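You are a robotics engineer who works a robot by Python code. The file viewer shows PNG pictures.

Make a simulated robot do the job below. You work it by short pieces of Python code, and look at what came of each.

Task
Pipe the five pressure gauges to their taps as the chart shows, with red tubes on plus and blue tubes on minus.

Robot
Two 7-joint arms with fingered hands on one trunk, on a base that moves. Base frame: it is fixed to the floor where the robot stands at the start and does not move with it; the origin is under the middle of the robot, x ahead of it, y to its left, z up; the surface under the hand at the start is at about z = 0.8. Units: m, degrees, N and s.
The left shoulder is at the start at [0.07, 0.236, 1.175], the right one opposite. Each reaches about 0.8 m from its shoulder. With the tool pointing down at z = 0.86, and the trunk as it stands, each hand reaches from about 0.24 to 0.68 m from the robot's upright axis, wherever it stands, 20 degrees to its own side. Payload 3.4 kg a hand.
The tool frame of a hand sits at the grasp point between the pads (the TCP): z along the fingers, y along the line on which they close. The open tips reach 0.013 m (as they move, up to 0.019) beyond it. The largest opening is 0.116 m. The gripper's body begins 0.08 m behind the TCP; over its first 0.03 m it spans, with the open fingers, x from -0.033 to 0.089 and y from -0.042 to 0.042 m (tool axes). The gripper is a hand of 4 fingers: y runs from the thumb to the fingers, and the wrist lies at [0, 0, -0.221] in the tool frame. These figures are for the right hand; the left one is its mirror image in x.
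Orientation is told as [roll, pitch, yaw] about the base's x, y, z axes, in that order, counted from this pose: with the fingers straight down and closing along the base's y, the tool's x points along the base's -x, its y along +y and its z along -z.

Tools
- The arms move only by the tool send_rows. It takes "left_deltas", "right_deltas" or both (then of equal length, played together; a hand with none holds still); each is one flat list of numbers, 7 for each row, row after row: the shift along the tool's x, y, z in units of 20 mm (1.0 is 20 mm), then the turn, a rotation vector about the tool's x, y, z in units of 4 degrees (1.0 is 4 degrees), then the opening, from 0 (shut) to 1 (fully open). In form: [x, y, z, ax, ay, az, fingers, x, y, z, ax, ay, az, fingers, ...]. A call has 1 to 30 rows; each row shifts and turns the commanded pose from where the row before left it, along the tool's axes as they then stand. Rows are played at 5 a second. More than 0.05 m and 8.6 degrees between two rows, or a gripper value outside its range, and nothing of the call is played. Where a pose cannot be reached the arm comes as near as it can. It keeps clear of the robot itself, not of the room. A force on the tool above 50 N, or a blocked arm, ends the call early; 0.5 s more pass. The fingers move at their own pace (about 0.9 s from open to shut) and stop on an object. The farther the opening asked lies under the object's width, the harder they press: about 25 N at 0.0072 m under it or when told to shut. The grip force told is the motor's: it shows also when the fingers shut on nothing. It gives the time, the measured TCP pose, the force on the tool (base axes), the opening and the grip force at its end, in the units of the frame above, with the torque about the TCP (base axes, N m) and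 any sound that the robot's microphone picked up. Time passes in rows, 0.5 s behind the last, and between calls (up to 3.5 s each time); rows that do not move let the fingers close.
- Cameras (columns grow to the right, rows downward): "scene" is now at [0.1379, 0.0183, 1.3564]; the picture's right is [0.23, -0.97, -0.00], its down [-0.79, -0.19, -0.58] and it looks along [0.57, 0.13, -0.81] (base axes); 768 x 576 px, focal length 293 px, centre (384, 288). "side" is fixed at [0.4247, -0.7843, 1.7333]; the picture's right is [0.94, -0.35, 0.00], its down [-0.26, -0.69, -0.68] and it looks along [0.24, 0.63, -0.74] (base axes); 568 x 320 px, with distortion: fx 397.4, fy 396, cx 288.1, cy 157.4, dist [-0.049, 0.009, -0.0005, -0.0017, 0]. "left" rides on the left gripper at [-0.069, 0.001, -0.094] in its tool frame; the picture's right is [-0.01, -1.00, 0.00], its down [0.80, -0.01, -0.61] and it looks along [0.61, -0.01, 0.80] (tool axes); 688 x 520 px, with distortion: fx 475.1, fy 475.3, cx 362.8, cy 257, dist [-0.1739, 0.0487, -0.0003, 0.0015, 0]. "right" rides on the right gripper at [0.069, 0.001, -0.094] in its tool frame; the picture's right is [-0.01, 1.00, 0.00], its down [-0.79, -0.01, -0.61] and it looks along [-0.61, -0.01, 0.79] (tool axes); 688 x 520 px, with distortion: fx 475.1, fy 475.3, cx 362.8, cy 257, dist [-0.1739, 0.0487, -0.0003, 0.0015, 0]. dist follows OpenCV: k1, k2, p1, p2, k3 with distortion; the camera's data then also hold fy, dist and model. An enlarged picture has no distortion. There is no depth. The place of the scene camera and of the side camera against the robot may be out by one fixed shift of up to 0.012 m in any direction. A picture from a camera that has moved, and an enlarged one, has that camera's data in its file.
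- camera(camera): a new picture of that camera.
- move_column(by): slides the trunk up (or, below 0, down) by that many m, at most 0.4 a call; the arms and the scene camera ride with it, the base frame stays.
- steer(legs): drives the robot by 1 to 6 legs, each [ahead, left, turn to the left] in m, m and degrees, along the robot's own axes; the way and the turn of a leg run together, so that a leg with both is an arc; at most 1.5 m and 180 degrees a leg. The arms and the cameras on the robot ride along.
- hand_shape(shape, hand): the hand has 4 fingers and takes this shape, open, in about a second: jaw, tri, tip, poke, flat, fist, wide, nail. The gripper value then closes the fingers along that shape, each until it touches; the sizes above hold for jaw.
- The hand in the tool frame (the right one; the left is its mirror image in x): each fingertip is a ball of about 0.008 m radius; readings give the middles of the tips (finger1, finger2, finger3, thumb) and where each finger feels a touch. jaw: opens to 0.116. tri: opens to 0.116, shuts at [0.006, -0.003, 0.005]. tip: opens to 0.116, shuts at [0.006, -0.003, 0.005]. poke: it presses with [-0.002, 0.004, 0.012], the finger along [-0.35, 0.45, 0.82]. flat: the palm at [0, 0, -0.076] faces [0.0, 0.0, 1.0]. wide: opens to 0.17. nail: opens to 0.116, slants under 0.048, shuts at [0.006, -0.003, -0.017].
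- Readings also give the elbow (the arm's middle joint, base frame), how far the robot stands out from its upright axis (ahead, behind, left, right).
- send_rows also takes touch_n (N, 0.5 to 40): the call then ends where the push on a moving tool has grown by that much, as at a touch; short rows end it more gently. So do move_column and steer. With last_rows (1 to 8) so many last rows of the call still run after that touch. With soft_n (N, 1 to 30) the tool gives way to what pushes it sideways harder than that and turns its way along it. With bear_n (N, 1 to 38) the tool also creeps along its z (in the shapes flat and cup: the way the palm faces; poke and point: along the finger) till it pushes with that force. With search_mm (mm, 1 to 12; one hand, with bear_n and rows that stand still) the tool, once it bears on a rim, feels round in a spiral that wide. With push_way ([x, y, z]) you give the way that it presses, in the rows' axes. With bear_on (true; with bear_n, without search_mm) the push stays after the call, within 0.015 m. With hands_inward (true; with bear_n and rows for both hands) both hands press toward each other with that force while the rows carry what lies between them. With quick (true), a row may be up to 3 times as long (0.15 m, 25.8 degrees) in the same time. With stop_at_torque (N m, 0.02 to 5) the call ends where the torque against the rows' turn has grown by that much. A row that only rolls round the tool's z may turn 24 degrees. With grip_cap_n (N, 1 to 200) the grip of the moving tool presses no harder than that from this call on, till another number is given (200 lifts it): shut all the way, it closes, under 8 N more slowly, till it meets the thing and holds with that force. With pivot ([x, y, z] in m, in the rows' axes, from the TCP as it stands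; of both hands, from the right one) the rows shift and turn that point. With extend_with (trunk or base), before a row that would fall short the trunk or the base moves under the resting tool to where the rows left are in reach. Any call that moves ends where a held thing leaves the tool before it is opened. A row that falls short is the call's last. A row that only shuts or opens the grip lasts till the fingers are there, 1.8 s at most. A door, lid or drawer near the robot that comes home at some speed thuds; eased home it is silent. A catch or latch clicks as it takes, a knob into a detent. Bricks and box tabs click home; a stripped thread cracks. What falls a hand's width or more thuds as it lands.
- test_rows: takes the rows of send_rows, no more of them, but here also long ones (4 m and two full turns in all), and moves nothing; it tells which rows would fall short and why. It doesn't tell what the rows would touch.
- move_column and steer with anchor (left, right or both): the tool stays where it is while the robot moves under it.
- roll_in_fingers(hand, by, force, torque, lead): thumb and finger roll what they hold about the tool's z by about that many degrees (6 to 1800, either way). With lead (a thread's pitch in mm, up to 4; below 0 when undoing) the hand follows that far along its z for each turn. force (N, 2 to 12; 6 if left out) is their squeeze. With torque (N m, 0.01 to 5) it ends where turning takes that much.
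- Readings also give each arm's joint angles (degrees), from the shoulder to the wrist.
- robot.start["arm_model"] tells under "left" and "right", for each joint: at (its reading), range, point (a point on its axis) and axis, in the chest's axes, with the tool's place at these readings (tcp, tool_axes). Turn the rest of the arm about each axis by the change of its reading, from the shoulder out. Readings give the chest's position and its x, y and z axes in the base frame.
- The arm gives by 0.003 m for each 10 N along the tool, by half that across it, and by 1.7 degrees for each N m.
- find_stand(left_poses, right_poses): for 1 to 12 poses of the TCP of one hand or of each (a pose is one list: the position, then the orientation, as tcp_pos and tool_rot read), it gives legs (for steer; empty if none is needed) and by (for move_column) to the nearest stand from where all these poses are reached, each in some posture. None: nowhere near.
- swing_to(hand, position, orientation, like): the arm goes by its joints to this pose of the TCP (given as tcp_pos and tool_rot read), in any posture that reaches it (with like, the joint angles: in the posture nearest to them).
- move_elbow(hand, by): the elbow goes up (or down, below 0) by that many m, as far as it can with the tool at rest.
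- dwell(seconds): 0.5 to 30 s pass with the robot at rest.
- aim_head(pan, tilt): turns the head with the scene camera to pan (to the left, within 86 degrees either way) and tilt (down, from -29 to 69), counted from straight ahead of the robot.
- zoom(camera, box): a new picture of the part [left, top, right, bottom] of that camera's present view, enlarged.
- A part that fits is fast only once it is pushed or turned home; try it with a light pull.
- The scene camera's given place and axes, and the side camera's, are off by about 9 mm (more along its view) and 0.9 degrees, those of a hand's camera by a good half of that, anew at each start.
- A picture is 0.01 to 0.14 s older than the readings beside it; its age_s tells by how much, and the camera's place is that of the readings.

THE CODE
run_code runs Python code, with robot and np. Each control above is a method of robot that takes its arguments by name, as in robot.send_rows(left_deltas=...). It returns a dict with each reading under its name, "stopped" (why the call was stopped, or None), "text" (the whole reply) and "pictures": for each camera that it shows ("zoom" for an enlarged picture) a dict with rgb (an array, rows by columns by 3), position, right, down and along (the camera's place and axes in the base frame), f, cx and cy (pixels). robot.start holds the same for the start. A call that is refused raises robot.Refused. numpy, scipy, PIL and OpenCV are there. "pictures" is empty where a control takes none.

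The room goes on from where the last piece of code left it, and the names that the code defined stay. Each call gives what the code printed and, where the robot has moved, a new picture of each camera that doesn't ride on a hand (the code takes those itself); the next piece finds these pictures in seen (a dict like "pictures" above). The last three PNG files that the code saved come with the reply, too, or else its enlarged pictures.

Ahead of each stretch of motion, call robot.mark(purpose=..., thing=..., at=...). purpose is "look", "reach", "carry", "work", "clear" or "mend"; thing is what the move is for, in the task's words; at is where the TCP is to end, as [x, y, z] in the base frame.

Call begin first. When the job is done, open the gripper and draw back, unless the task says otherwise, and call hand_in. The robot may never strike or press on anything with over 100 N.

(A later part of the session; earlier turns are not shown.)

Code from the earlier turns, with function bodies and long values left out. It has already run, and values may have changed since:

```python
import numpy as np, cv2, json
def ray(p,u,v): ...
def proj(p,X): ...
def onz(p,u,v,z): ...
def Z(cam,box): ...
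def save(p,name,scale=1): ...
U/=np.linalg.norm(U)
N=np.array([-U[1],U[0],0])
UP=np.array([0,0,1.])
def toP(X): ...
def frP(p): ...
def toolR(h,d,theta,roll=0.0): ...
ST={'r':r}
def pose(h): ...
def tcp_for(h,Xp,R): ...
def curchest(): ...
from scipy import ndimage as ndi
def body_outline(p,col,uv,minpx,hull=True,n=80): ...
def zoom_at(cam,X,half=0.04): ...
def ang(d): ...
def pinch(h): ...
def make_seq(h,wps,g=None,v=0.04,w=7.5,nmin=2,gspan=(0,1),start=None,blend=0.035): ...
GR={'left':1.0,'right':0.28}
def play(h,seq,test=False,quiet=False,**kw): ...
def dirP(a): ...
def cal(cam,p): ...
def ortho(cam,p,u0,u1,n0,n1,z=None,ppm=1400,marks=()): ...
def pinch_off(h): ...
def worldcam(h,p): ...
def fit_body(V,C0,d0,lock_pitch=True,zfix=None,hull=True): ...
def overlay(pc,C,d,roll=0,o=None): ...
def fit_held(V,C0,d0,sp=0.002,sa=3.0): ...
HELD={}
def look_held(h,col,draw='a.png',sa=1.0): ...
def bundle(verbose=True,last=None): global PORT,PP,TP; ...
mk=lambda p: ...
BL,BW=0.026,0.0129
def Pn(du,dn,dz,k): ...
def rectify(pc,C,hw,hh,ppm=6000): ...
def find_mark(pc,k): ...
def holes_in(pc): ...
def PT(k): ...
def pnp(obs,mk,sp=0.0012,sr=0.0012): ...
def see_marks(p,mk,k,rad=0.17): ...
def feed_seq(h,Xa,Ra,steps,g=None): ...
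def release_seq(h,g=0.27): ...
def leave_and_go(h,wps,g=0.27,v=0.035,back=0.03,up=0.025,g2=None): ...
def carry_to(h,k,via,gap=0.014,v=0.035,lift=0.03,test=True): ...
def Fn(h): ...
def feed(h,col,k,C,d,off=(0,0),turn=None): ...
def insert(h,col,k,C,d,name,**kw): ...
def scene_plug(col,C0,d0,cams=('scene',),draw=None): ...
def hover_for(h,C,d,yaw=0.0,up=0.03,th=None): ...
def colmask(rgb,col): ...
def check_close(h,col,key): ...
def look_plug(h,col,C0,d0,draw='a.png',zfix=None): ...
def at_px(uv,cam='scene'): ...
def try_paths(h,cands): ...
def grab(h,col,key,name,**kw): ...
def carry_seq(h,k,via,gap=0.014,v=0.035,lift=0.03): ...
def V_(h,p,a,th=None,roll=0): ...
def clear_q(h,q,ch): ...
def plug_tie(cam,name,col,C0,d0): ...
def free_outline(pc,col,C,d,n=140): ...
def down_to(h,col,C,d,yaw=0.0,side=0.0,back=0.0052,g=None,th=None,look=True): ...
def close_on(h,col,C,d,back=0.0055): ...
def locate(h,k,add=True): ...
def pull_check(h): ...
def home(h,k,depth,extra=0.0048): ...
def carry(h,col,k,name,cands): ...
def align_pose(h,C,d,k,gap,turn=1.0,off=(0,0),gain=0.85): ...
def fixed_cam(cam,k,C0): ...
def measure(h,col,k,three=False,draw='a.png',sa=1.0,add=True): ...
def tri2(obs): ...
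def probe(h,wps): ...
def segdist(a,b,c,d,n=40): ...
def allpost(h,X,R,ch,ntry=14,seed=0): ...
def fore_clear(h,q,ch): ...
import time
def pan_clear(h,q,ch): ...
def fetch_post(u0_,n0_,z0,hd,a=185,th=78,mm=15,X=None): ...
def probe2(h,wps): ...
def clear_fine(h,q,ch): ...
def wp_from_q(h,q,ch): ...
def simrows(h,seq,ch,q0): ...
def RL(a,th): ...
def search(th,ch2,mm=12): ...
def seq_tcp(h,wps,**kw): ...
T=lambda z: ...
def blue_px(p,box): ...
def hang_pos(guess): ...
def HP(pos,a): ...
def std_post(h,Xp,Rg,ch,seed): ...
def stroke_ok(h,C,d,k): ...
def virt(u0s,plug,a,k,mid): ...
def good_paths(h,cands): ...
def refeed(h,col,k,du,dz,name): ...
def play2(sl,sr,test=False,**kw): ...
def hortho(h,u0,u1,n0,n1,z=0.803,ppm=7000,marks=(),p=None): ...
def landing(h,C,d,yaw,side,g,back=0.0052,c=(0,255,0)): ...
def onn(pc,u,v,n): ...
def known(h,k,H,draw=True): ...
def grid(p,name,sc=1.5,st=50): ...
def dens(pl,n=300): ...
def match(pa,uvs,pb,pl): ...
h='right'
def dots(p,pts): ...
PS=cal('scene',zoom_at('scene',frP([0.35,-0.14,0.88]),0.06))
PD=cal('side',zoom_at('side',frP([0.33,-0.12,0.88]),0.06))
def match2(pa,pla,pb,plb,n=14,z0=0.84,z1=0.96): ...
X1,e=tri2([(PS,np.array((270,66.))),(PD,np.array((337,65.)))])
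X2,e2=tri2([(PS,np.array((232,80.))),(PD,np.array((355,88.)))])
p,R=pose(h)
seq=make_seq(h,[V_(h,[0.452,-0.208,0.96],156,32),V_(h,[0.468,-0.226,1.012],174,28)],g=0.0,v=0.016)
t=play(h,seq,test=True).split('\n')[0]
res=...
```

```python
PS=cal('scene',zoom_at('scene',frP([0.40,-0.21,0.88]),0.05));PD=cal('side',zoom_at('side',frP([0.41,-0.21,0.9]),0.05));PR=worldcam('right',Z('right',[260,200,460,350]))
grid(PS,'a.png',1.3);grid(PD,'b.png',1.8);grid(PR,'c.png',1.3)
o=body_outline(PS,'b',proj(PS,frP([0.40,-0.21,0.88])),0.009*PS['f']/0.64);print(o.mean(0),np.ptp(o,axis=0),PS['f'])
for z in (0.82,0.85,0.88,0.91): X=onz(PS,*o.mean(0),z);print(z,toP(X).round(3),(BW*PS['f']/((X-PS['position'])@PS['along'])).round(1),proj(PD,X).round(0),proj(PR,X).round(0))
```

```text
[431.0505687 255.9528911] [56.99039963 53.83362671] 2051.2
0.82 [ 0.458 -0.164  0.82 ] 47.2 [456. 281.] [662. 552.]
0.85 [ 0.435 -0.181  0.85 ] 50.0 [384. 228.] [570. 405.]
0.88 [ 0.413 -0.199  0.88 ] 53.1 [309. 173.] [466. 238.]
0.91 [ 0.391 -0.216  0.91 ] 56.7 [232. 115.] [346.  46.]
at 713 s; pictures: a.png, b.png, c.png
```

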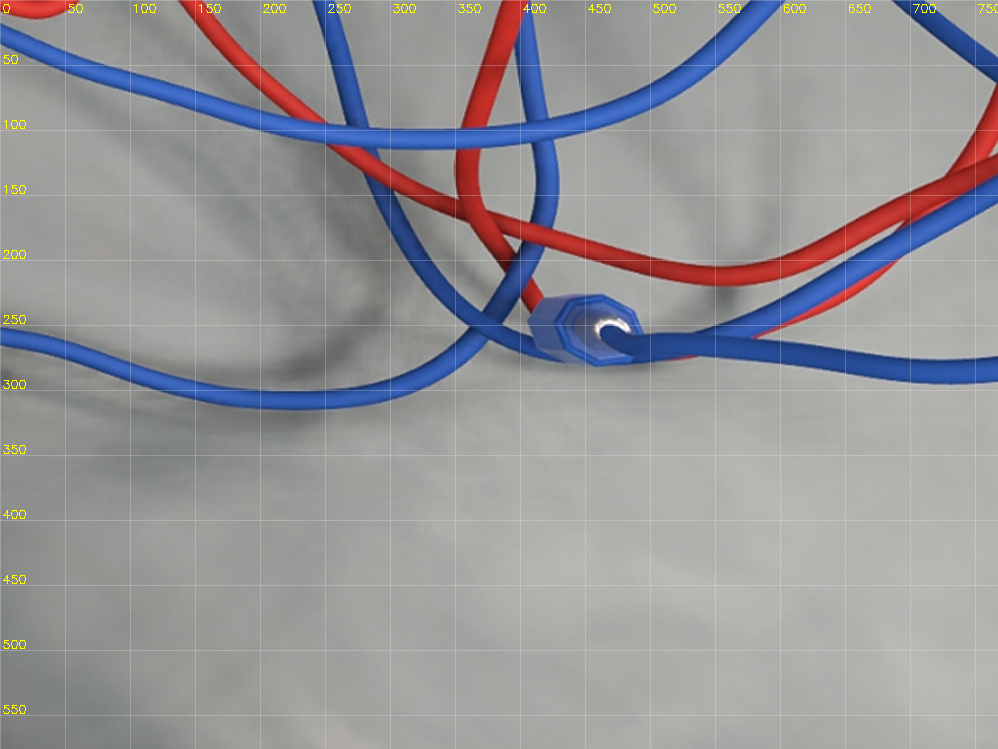

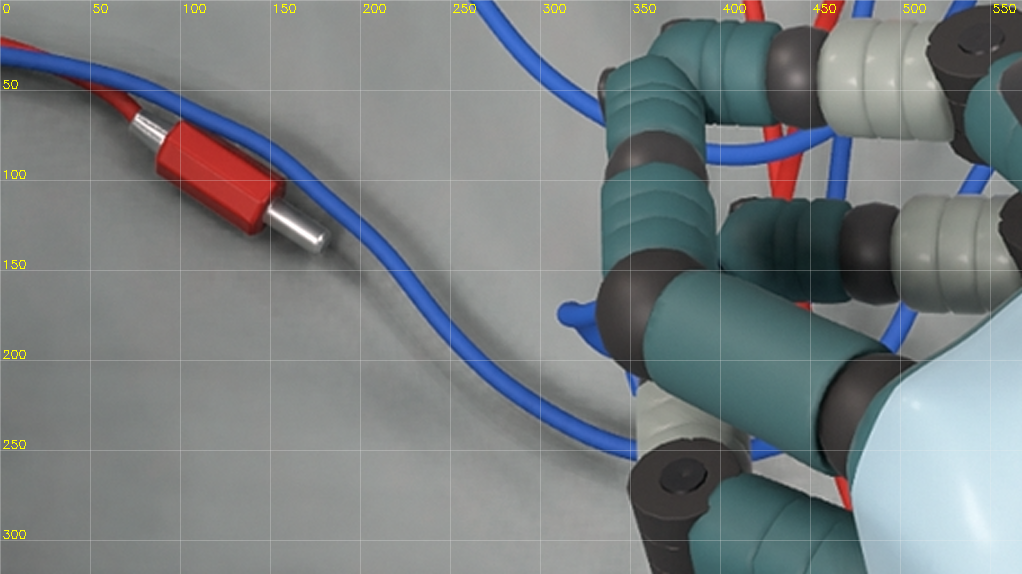

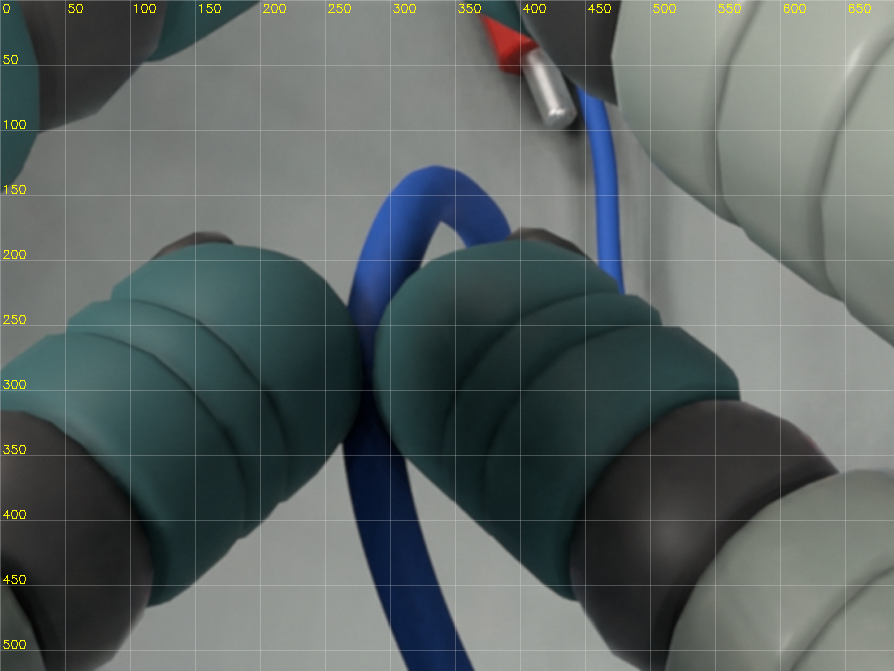

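```python
pz=Z('scene',[520,280,768,466]);save(ortho('scene',pz,0.2,0.95,-0.43,0.0,ppm=1500),'a.png')
wp=[V_(h,[0.455,-0.262,1.003],174,28),V_(h,[0.405,-0.272,0.982],174,28),V_(h,[0.455,-0.287,0.948],164,30),V_(h,[0.52,-0.292,0.89],154,33),V_(h,[0.555,-0.292,0.835],150,35)]
seq=make_seq(h,wp,g=0.0,v=0.022,blend=0.02)
print(len(seq),play(h,seq,test=True).split('\n')[0])
print(simrows(h,seq,curchest(),np.array(ST['r'][h+'_joint angles']))[-1].round(0))
for p_,R_,g_ in seq: print(toP(p_+R_@pinch_off(h)).round(3),toP(p_-R_[:,2]*0.221).round(3),np.linalg.norm(toP(p_+R_@pinch_off(h))-[0.489,-0.046,0.874]).round(3))
```

```text
15 every row is in reach
[-29.  41.  45.  86. 103. -94.  -2.]
[ 0.464 -0.238  1.008] [ 0.654 -0.258  1.131] 0.236
[ 0.455 -0.257  1.003] [ 0.645 -0.277  1.126] 0.249
[ 0.439 -0.265  0.996] [ 0.628 -0.285  1.119] 0.256
[ 0.419 -0.269  0.988] [ 0.609 -0.289  1.111] 0.26
[ 0.413 -0.274  0.978] [ 0.601 -0.298  1.102] 0.262
[ 0.428 -0.279  0.966] [ 0.613 -0.313  1.092] 0.258
[ 0.445 -0.284  0.954] [ 0.627 -0.329  1.083] 0.255
[ 0.462 -0.287  0.941] [ 0.64  -0.342  1.072] 0.252
[ 0.479 -0.289  0.927] [ 0.652 -0.35   1.06 ] 0.249
[ 0.495 -0.29   0.912] [ 0.664 -0.359  1.048] 0.247
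[ 0.511 -0.291  0.898] [ 0.675 -0.366  1.035] 0.247
[ 0.525 -0.292  0.881] [ 0.685 -0.372  1.021] 0.249
[ 0.537 -0.292  0.863] [ 0.693 -0.375  1.005] 0.251
[ 0.549 -0.292  0.844] [ 0.702 -0.378  0.988] 0.255
[ 0.555 -0.292  0.835] [ 0.706 -0.379  0.98 ] 0.258
at 713 s; pictures: scene, side, a.png
```

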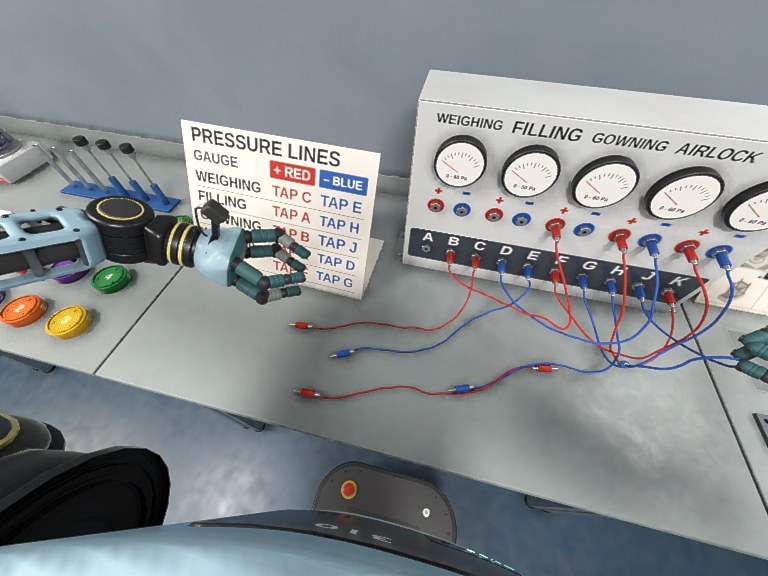

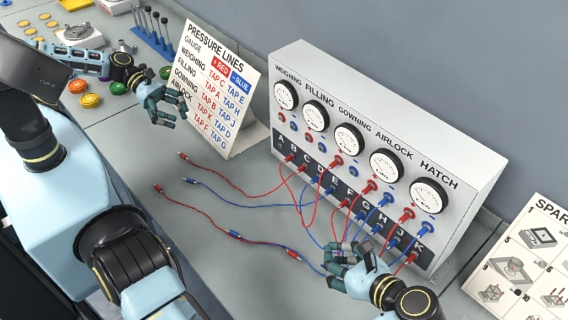

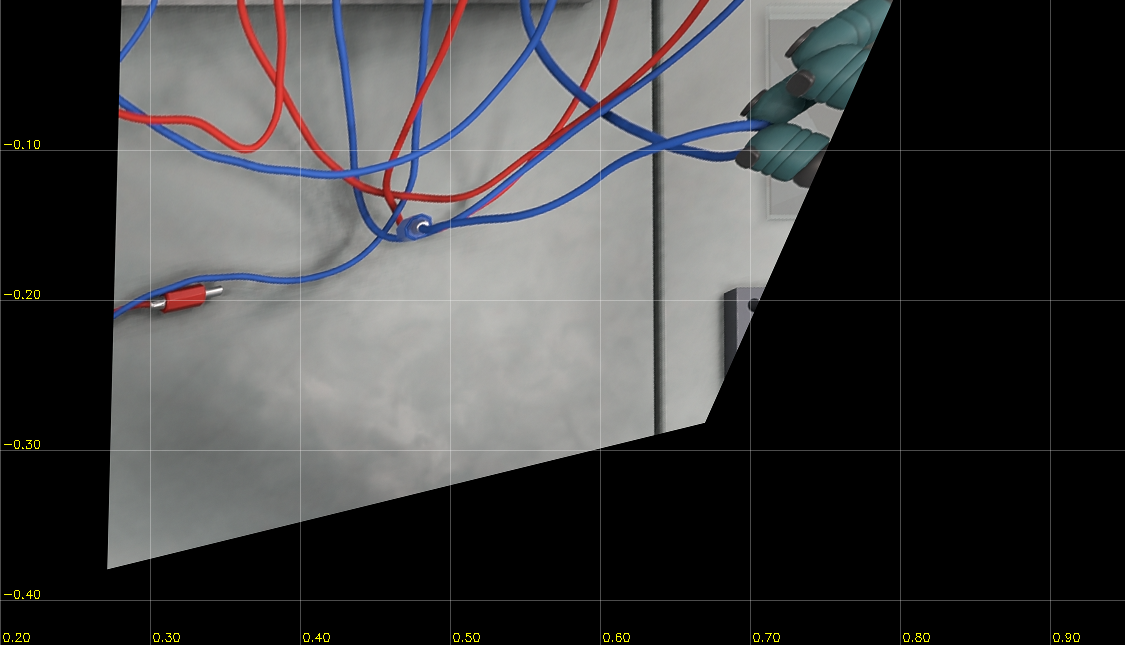

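```python
seq=make_seq(h,wp[:2],g=0.0,v=0.02,blend=0.02)
robot.mark(purpose='mend',thing='blue tube from tap J, plug to the clear part of the table',at=seq[-1][0].tolist())
res=play(h,seq,touch_n=5);print(res[h+'_fingertips']);time.sleep(1.0)
PS=cal('scene',zoom_at('scene',frP([0.39,-0.23,0.87]),0.10));PD=cal('side',zoom_at('side',frP([0.39,-0.24,0.88]),0.09));PR=worldcam('right',Z('right',[190,150,530,405]))
grid(PS,'a.png',1.3);grid(PD,'b.png',1.8);grid(PR,'c.png',1.3)
```

```text
t 717.2 stopped: None
right P [ 0.402  -0.2701  1.0027] rot [0.1, 61.8, -74.5] F [ 1.7  4.3 -1.8] w 0.0 gf 24.9 q [-23.7, 52.0, 38.1, 110.6, 122.1, -97.1, 17.1] elb [ 0.55 -0.58  1.02]
  > right joints allow a turn about the tool's z of: [170.0, -190.0]
   err mm [1.5 1.4 1.6] deg [ 0.03 -0.2  -0.01] pinch [ 0.4066 -0.2706  0.9836] rows 6
[[0.0185, 0.0051, 0.006], [-0.0188, 0.006, 0.0039], [-0.0185, -0.0088, 0.0039], [0.0185, -0.0046, 0.0041]]
at 718 s; pictures: scene, side, a.png, b.png, c.png
```

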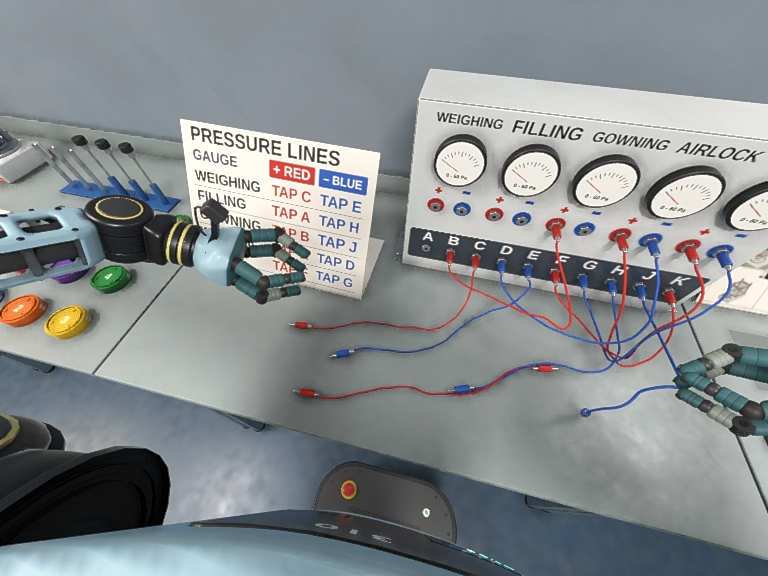

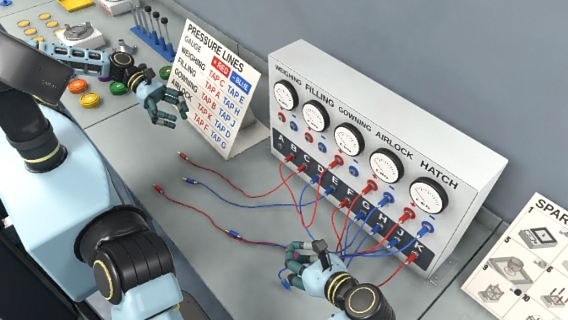

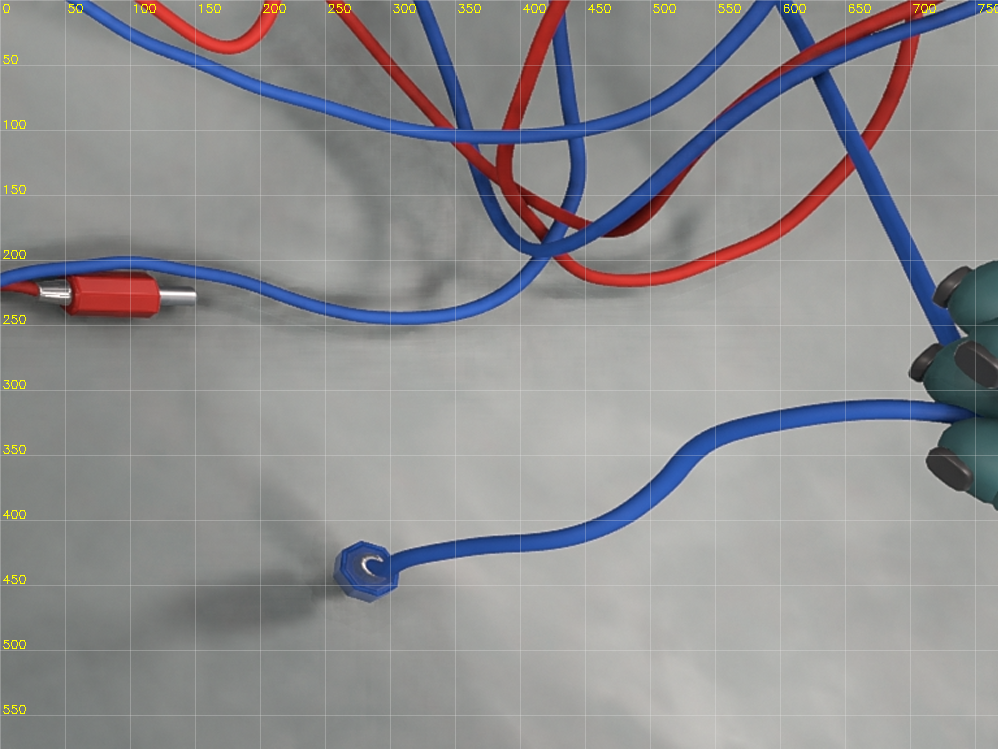

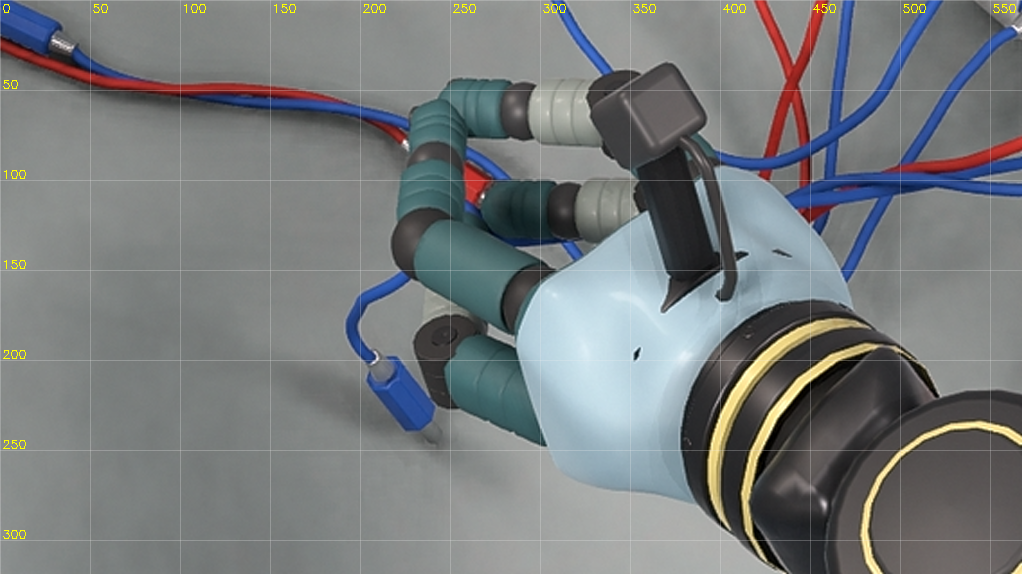

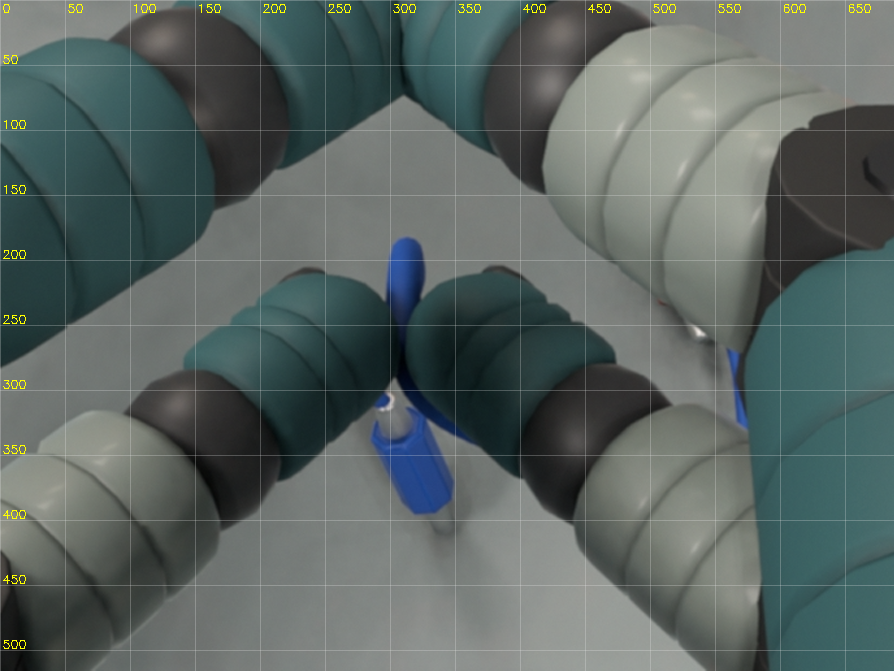

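```python
print(toP(onz(PS,281,440,0.803)).round(3))
wp2=[V_(h,[0.45,-0.26,0.972],166,29),V_(h,[0.51,-0.272,0.935],156,32),V_(h,[0.55,-0.275,0.885],150,35),V_(h,[0.568,-0.27,0.845],146,36)]
seq=make_seq(h,wp2,g=0.0,v=0.022,blend=0.02);t=play(h,seq,test=True).split('\n')[0];print(t)
if t.startswith('every'):
    robot.mark(purpose='mend',thing='blue tube from tap J, laid down on the table',at=seq[-1][0].tolist())
    res=play(h,seq,touch_n=9);print(res[h+'_fingertips']);time.sleep(1.0)
    save(robot.camera(camera='right')['pictures']['right'],'a.png',1.4);save(zoom_at('scene',frP([0.42,-0.2,0.84]),0.15),'b.png',1.5)
```

```text
[ 0.387 -0.267  0.803]
every row is in reach
t 727.6 stopped: None
right P [ 0.5622 -0.2648  0.8598] rot [-0.2, 54.1, -102.5] F [ 0.7 -0.5  0.3] w 0.0 gf 24.9 q [-28.4, 44.2, 42.9, 85.2, 104.8, -89.6, 1.4] elb [ 0.53 -0.61  1.  ]
  > right joints allow a turn about the tool's z of: [180.0, -170.0]
   err mm [ 0.1  1.2 -3.5] deg [-0.04  0.15  0.24] pinch [ 0.5681 -0.2687  0.8415] rows 12
[[0.0185, 0.0051, 0.006], [-0.0188, 0.006, 0.0039], [-0.0185, -0.0088, 0.0039], [0.0185, -0.0046, 0.0041]]
at 728 s; pictures: scene, side, a.png, b.png
```

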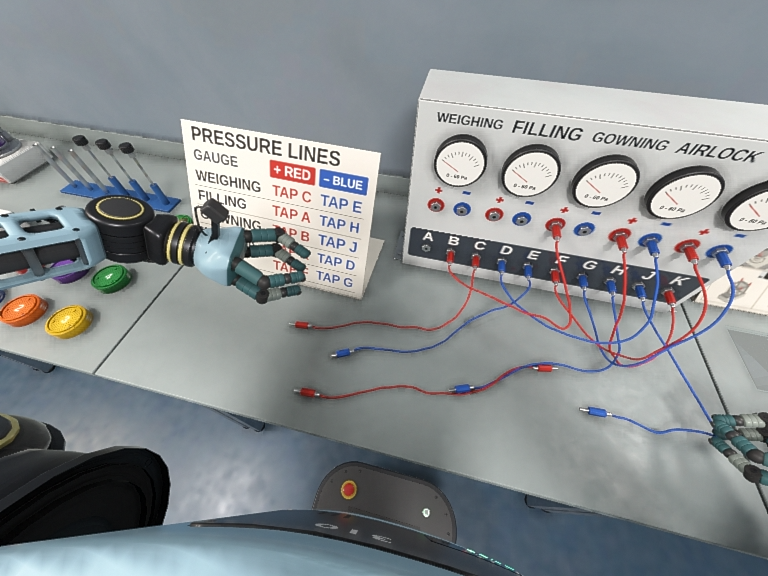

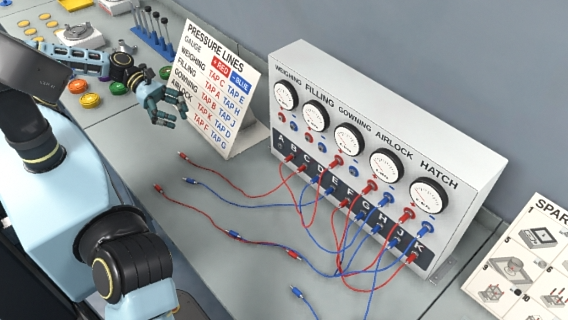

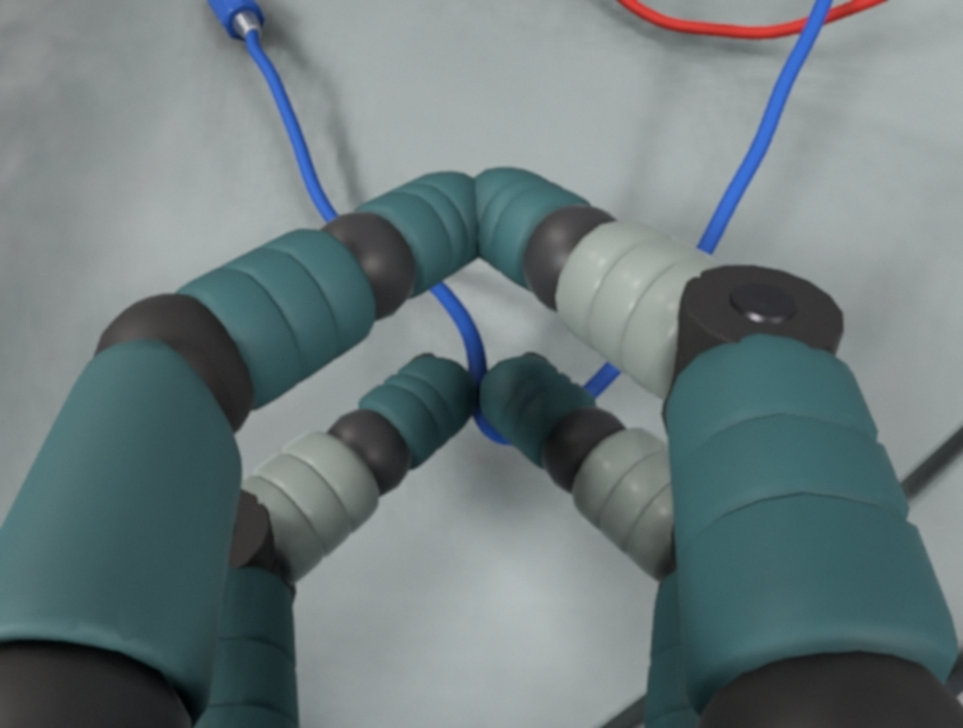

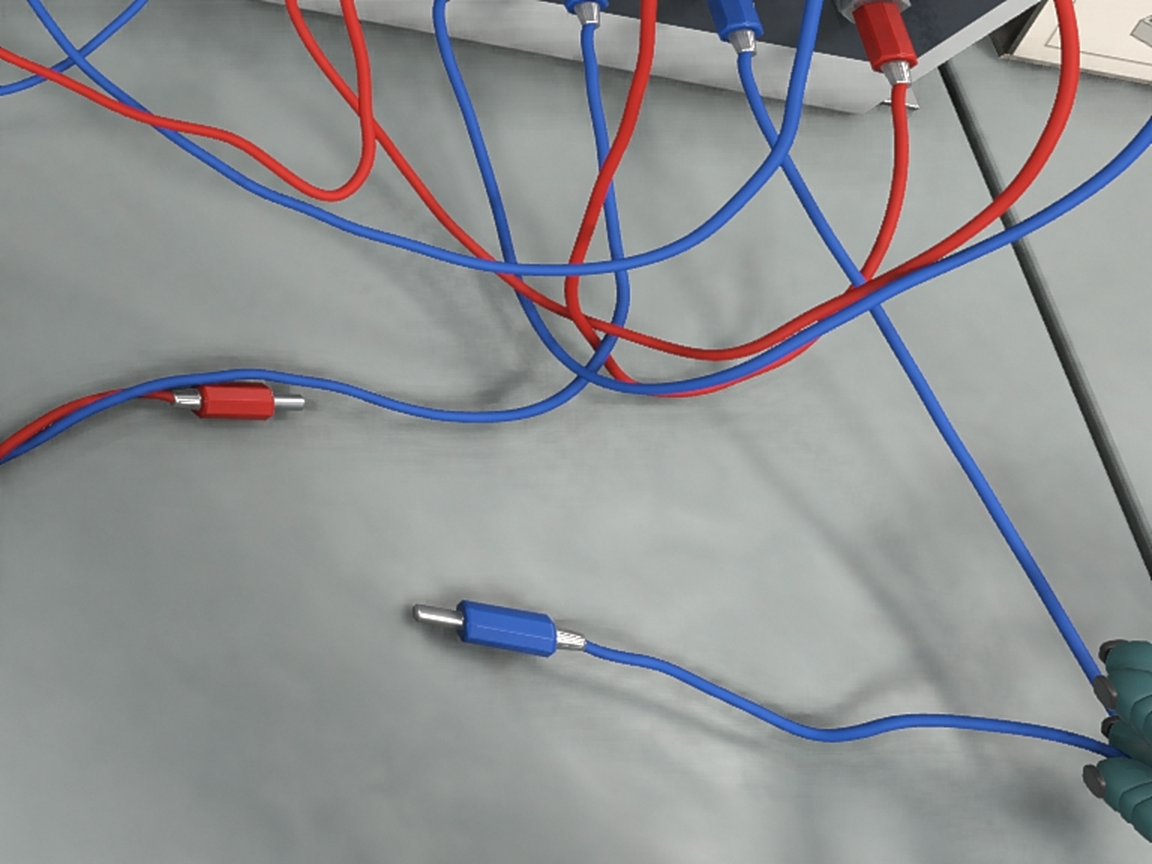

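```python
C,d=scene_plug('b',frP([0.405,-0.27,0.8064]),dirP(180))
X,R=pinch(h);X1=X+N*0.006-U*0.003-UP*0.016
Xh,Rh=hover_for(h,C,d,-6,up=0.036)
s0=[(tcp_for(h,X+(X1-X)*0.6,R),R,0.0),(tcp_for(h,X1,R),R,0.12),(tcp_for(h,X1,R),R,0.25)]
old=GR[h];GR[h]=0.25
s1=make_seq(h,[(X1+UP*0.045-U*0.01,R),V_(h,[0.46,-0.27,0.875],168,24),(Xh,Rh)],start=(X1,R),g=0.27,v=0.035);GR[h]=old
t=play(h,s0+s1,test=True).split('\n')[0];print(len(s1),t)
if t.startswith('every'):
    robot.mark(purpose='mend',thing='plug of the blue tube from tap J, to grip anew',at=s1[-1][0].tolist())
    play(h,s0+s1);time.sleep(1.0)
    save(robot.camera(camera='right')['pictures']['right'],'b.png',1.3)
    C,d=look_plug(h,'b',C,d);save(zoom_at('scene',C,0.06),'c.png',1.2)
```

```text
seen [ 0.4065 -0.2619  0.8064] -176.2 rms 0.29
8 every row is in reach
t 730.7 stopped: None
right P [ 0.4138 -0.2631  0.8648] rot [0.3, 70.1, -70.7] F [-0.6  0.4 -0.3] w 0.031 gf 0.0 q [-12.4, 43.5, 18.0, 84.7, 113.8, -101.7, -8.4] elb [ 0.52 -0.56  0.98]
  > right joints allow a turn about the tool's z of: [200.0, -160.0]
   err mm [-2.5 -2.1  1.8] deg [ 0.11  0.1  -0.16] pinch [ 0.4155 -0.2632  0.8452] rows 11
Traceback (most recent call last):
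  File "code232", line 12, in <module>
    C,d=look_plug(h,'b',C,d);save(zoom_at('scene',C,0.06),'c.png',1.2)
        ~~~~~~~~~^^^^^^^^^^^
  File "code72", line 6, in look_plug
    if draw: save(overlay(pc,C,d,ro,o),draw)
                  ~~~~~~~^^^^^^^^^^^^^
  File "code43", line 16, in overlay
    pin=np.vstack([C+d*BL/2+ring*PR,C+d*(BL/2+PLEN-0.0008)+ring*PR,C+d*(BL/2+PLEN)+ring*(PR-0.0008)]);h=cv2.convexHull(proj(pc,pin).astype(np.float32));cv2.polylines(im,[np.round(h*8).astype(np.int32)],True,(0,255,255),1,shift=3)
                            ~~~~^~~
TypeError: unsupported operand type(s) for *: 'float' and 'dict'
at 731 s; pictures: scene, side, b.png
```

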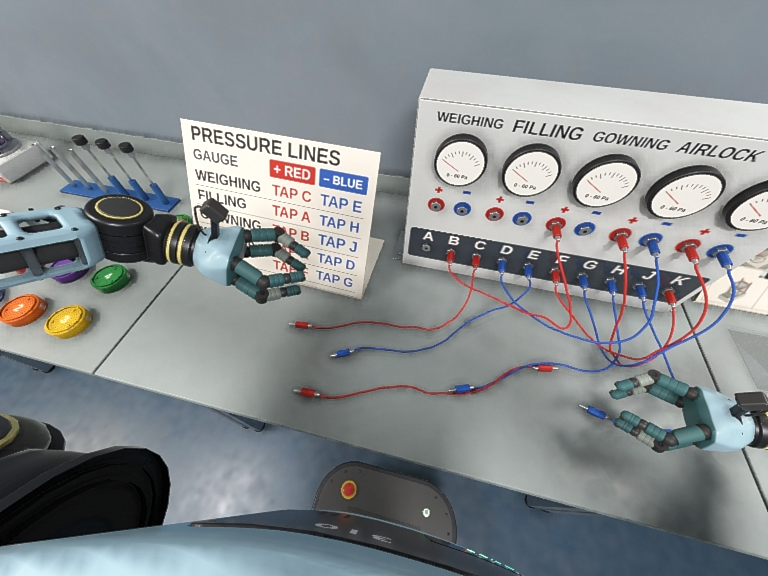

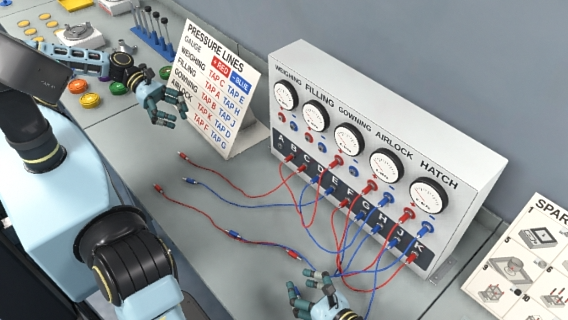

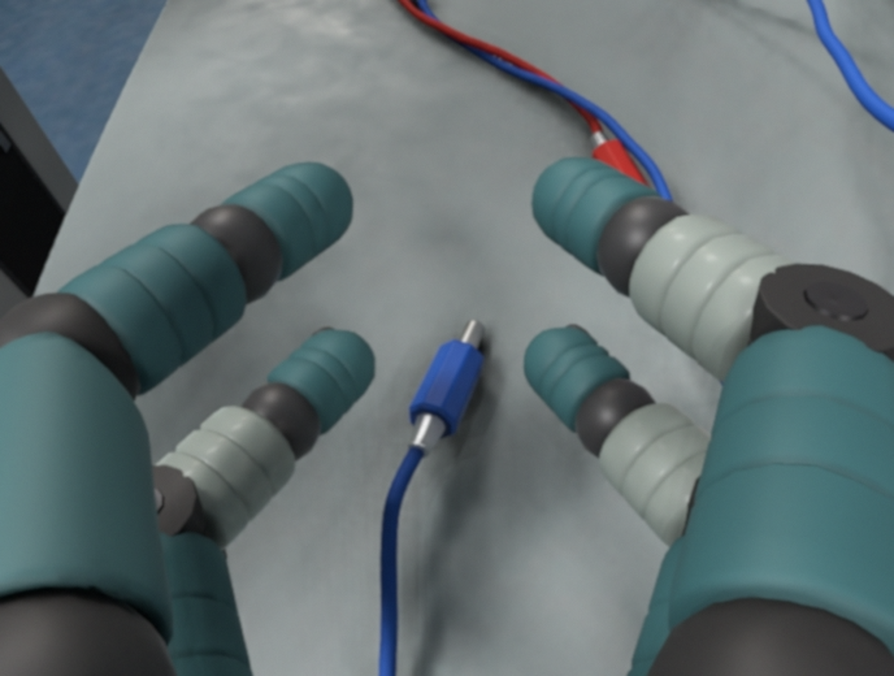

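```python
import types
G_=globals();used={}
def names(co):
    s=set(co.co_names)
    for c in co.co_consts:
        if isinstance(c,types.CodeType): s|=names(c)
    return s
for n_,f in list(G_.items()):
    if isinstance(f,types.FunctionType) and f.__globals__ is G_:
        for g in names(f.__code__):
            if g in G_ and not callable(G_[g]) and not isinstance(G_[g],types.ModuleType): used.setdefault(g,[]).append(n_)
for g,v in used.items(): print(g,type(G_[g]).__name__,v[:4])
print(BW)
```

```text
robot Robot ['Z', 'zoom_at', 'play', 'fresh']
sc list ['T3']
sd dict ['T3']
R0m ndarray ['rpy2R', 'R2rpy']
AM dict ['fk', 'ik', 'margin', 'allpost']
B ndarray ['toP', 'frP', 'brief', 'play']
O ndarray ['toP', 'frP', 'onplane', 'ortho']
SG dict ['toolR', 'pinch_off', 'handpts', 'close_on']
UP ndarray ['toolR', 'chest', 'leg_to', 'circ']
r_ NoneType ['ik', 'ikn', 'bundle', 'fit_plug']
x ndarray ['ik', 'bundle', 'fit_plug', 'fit_tc']
N ndarray ['chest', 'onplane', 'ang', 'ortho']
U ndarray ['chest', 'circ', 'ang', 'dirP']
ST dict ['upd', 'pose', 'leg_to', 'curchest']
HD float64 ['leg_to']
PORT dict ['harvest', 'bundle', 'see_ports', 'near_ports']
OBS list ['harvest', 'bundle', 'locate']
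WB dict ['cal']
CAL dict ['cal', 'bundle']
PP ndarray ['bundle', 'NP']
TIES list ['bundle', 'plug_tie']
CAMS list ['bundle']
TP dict ['bundle']
BW float ['bodyverts', 'fit_plug']
BL float ['bodyverts', 'fit_plug', 'overlay', 'hand_for']
c_ tuple ['sdpoly', 'free_outline', 'blue_px', 'dens']
roll float ['sdpoly', 'free_outline']
ZT float ['fit_plug', 'ortho']
GR dict ['make_seq', 'play', 'feed_seq', 'leave_and_go']
Rl ndarray ['intool']
pl dict ['intool']
hs dict ['intool']
hd_ dict ['intool']
MOUNT dict ['pose_cam', 'toolcam']
TC dict ['toolcam']
PLEN float ['overlay', 'hand_for', 'tiperr', 'align_pose']
PR dict ['overlay']
HELD dict ['held_world', 'set_held', 'look_held', 'hand_for']
DONE set ['near_ports']
LASTP dict ['locate', 'carry']
LM dict ['find_mark', 'PT']
TAPS str ['find_mark']
LMA dict ['see_marks']
TH float ['down_to', 'hover_for', 'grab', 'V_']
PLUG dict ['grab', 'check_close']
seen dict ['at_px']
CH_TR ndarray ['fore_clear']
CH_TL ndarray ['fore_clear']
qseed ndarray ['fetch_post']
C5 ndarray ['fetch_post', 'search']
d5 ndarray ['search']
Xt ndarray ['T']
NO ndarray ['T']
Rn ndarray ['T']
Ct ndarray ['HP']
R ndarray ['HP']
a0 float ['HP']
qr ndarray ['virt']
cu ndarray ['virt']
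ch tuple ['virt']
0.0129
at 731 s; pictures: none, as the robot has not moved
```

```python
PR=0.0028
def plug3(h,col,C0,d0,cams=('scene',),draw='a.png'):
    pc=worldcam(h,zoom_at(h,C0,0.032));s=pc['f']/((C0-pc['position'])@pc['along']);o=body_outline(pc,col,proj(pc,C0),0.008*s)
    C1=onz(pc,*o.mean(0),C0[2]);C,d,ro,e=fit_body([(pc,o,s)],C1,d0,zfix=C0[2])
    o=free_outline(pc,col,C,d);V=[(pc,o,s,1)]
    C,d,ro,e=fit_held(V,C,d,sp=0.006,sa=20);print('hand only',toP(C).round(4),round(ang(d),1),'pitch',round(np.degrees(np.arcsin(d[2])),1),round(ro,1),e)
    Ch,dh=C,d
    for cam in cams:
        q=cal(cam,zoom_at(cam,C,0.03));oq=free_outline(q,col,C,d)
        if oq is not None: V.append((q,oq,q['f']/((C-q['position'])@q['along']),0.5))
    if len(V)>1:
        C2,d2,ro,e=fit_held(V,C,d,sp=0.006,sa=20);print('all',toP(C2).round(4),round(ang(d2),1),'pitch',round(np.degrees(np.arcsin(d2[2])),1),round(ro,1),e)
    if draw: save(np.hstack([cv2.resize(overlay(q,Ch,dh,ro,o),(int(q['rgb'].shape[1]*520/q['rgb'].shape[0]),520))[:,60:-60] for q,o,s,w in V]),draw)
    return Ch,dh
C,d=plug3(h,'b',frP([0.405,-0.262,0.811]),dirP(158))
```

```text
hand only [ 0.4023 -0.2641  0.809 ] 159.3 pitch -14.4 0.9 [0.04]
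all [ 0.402  -0.2641  0.8082] 159.0 pitch -13.2 -0.2 [0.05, 0.36]
at 731 s; pictures: a.png
```

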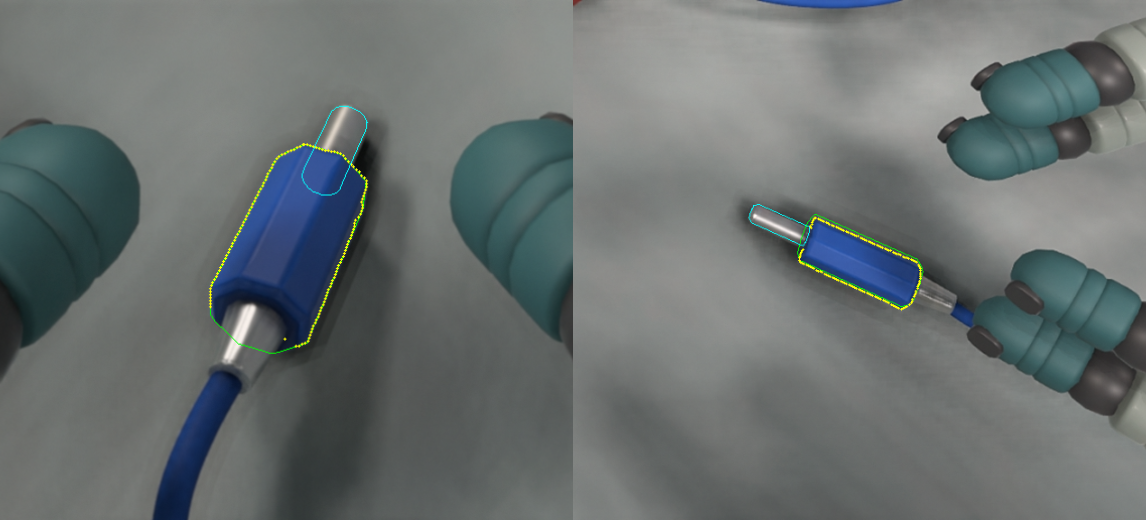

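```python
dh=np.r_[d[:2],0];dh/=np.linalg.norm(dh);Rg=toolR(h,dh,34);Xt=C-d*0.0048-UP*0.001
seq=make_seq(h,[(Xt+UP*0.012-dh*0.003,Rg),(Xt+UP*0.004,Rg)],g=0.25,v=0.012,w=5)+[(tcp_for(h,Xt+UP*z,Rg),Rg,0.25) for z in (0.0015,0.0)]
t=play(h,seq,test=True).split('\n')[0];print(len(seq),t)
if t.startswith('every'):
    robot.mark(purpose='reach',thing='free plug of the blue tube from tap J',at=seq[-1][0].tolist())
    play(h,seq,touch_n=3);time.sleep(0.8);C,d=plug3(h,'b',C,dh,cams=());X,R=pinch(h);v=C-X
    print('along %.1f side %.1f up %.1f'%(v@d*1000,v@np.cross(UP,dh)*1000,v@np.cross(d,np.cross(UP,dh))*1000),'tool',((C-pose(h)[0])@R).round(4),(d@R).round(3))
```

```text
9 every row is in reach
t 733.2 stopped: None
right P [ 0.4018 -0.2635  0.8283] rot [0.3, 56.1, -88.9] F [-0.6  0.6 -0.5] w 0.0296 gf 0.2 q [-29.8, 37.1, 26.8, 105.1, 99.6, -81.0, 4.5] elb [ 0.5  -0.63  0.98]
  > right joints allow a turn about the tool's z of: [190.0, -170.0]
   err mm [ 1.2 -0.1  0.5] deg [0.19 0.03 0.16] pinch [ 0.4079 -0.2657  0.8097] rows 9
hand only [ 0.403  -0.2628  0.8094] 159.1 pitch -14.2 0.1 [0.03]
along 5.5 side -1.0 up 1.0 tool [-0.0162  0.001   0.0098] [0.337 0.005 0.942]
at 733 s; pictures: scene, side, a.png
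```

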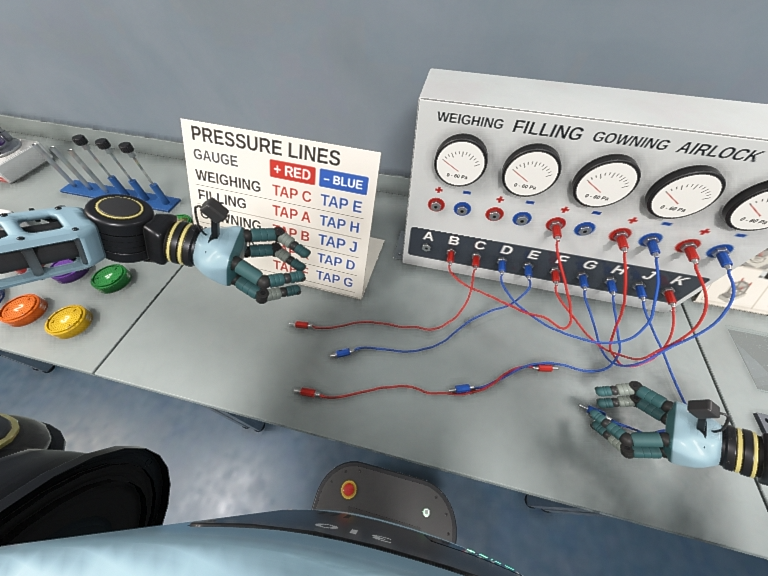

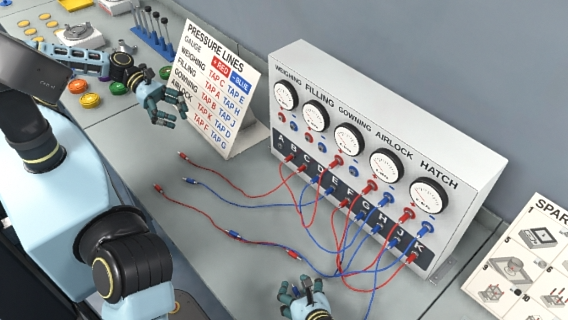

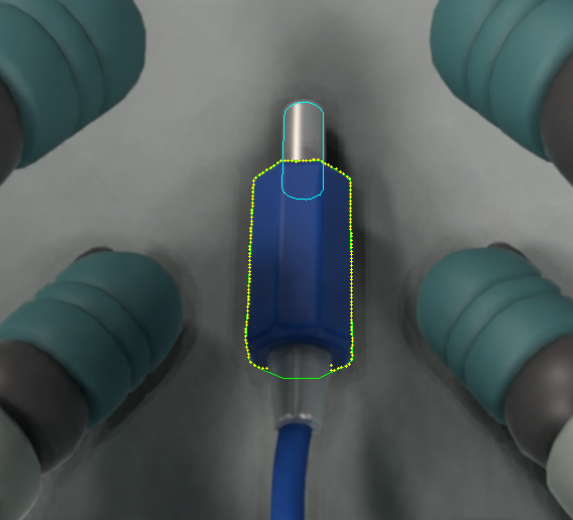

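```python
p,R=pose(h);res=play(h,[(p,R,0.16),(p,R,0.0)]);print(res[h+'_fingertips'])
HELD[h]=(np.array([-0.0162,0.0003,0.0098]),np.array([0.337,0.0,0.9415]));look_held(h,'b',draw='c.png',sa=3)
cands=[carry_seq(h,'G-',[V_(h,[0.385,-0.25,0.90],140,30),V_(h,[0.335,-0.16,0.98],105,24)],lift=0.03),
       carry_seq(h,'G-',[V_(h,[0.385,-0.24,0.90],145,34),V_(h,[0.335,-0.15,0.98],110,28)],lift=0.03)]
good=good_paths(h,cands)
```

```text
t 736.1 stopped: None
right P [ 0.4018 -0.2632  0.8267] rot [0.2, 56.1, -88.9] F [ 0.1 -0.2  0.5] w 0.0019 gf 26.0 q [-29.5, 37.2, 26.7, 104.8, 99.6, -81.1, 4.4] elb [ 0.5  -0.62  0.98]
  > right_touch: [-, [-0.019, 0.0064, 0.0029], [-0.0174, -0.0067, 0.0035], -]
  > right joints allow a turn about the tool's z of: [190.0, -170.0]
   err mm [ 0.   0.3 -1.6] deg [-0.05  0.02  0.08] pinch [ 0.4079 -0.2654  0.8081] rows 2
[[0.0195, 0.0042, 0.004], [-0.0192, 0.0103, 0.0026], [-0.0189, -0.0111, 0.0029], [0.0192, -0.0037, 0.0037]]
held tool [-0.0165  0.0007  0.0098] [0.327 0.023 0.945] world [ 0.4031 -0.2629  0.8075] ang 158.1 pitch -14.8 roll -2.4 [0.03]
13 right hand would fall short: row 8, 9 (row 8: joint 4 at its end (1 is at the shoulder); short by 0.008 m and 2.0 degrees; another posture of the arm reaches th [  8.  12.  -4. 123.   2. -59. 102.]
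12 every row is in reach [  8.  20.  -8. 123.   2. -59. 110.]
at 736 s; pictures: scene, side, c.png
```

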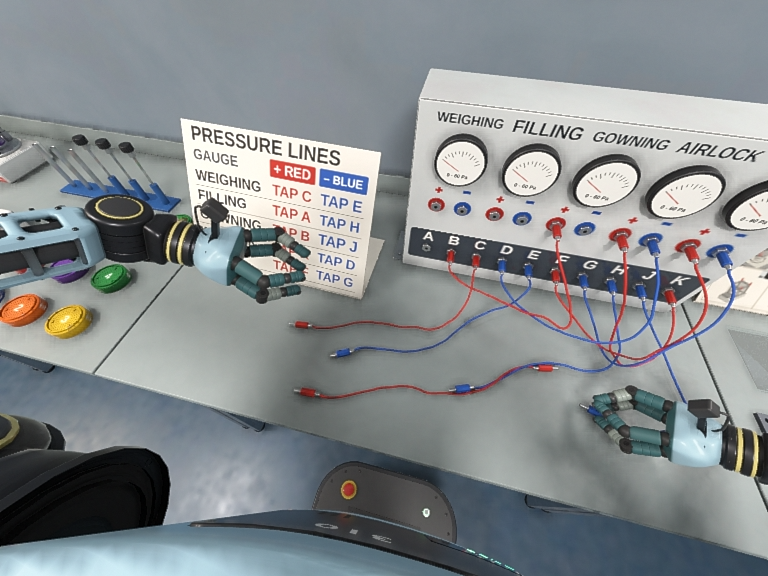

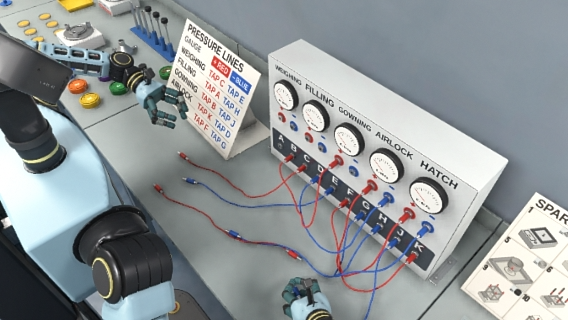

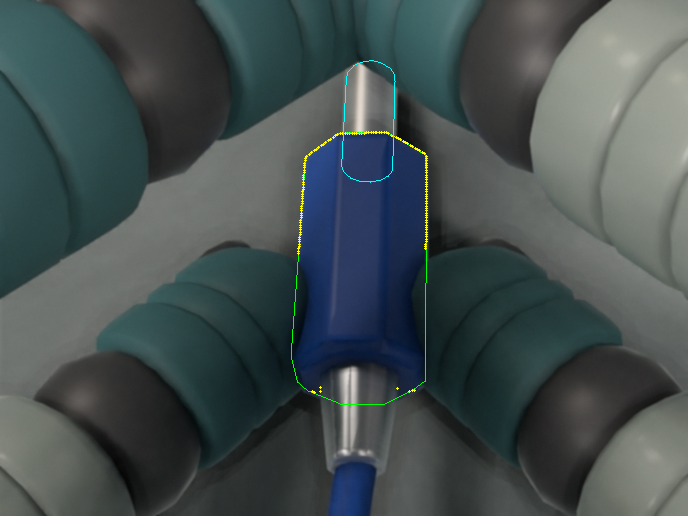

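```python
name='blue tube from tap J to GOWNING minus'
C,d=carry('right','b','G-',name,good)
```

```text
path 0 12 rows
t 739.0 stopped: None
right P [ 0.3214 -0.0543  1.0097] rot [-0.4, 71.1, -158.3] F [ 0.2  0.  -0.4] w 0.0019 gf 24.7 q [1.6, 17.4, -5.3, 130.9, 1.6, -60.4, 107.4] elb [ 0.4  -0.51  0.92]
  > right_touch: [-, [-0.0188, 0.0072, 0.0034], [-0.018, -0.0067, 0.0034], -]
  > right joints allow a turn about the tool's z of: [60.0, -350.0]
   err mm [ 0.2 -1.1  1.7] deg [ 0.2   0.13 -0.16] pinch [ 0.3213 -0.0558  0.9901] rows 12
[[0.0195, 0.0042, 0.004], [-0.0192, 0.0103, 0.0026], [-0.0189, -0.0111, 0.0029], [0.0192, -0.0037, 0.0037]]
 hand pnp [ 0.02 -0.03 -0.03] [-0.28 -1.8   0.71] {'F-': 0.01, 'mG+': 0.05, 'mG-': 0.06, 'mA+': 0.09}
 hand view: tip [  0.34 -13.58   2.46] [0.66 0.25] roll -0.4 [0.01]
 all views: tip [  0.33 -12.84   1.69] [0.79 0.65] roll -1.5 [0.02, 1.01]
 held [-0.0171  0.0008  0.0103] [0.334 0.019 0.942]
at 739 s; pictures: scene, side, a.png, b.png
```

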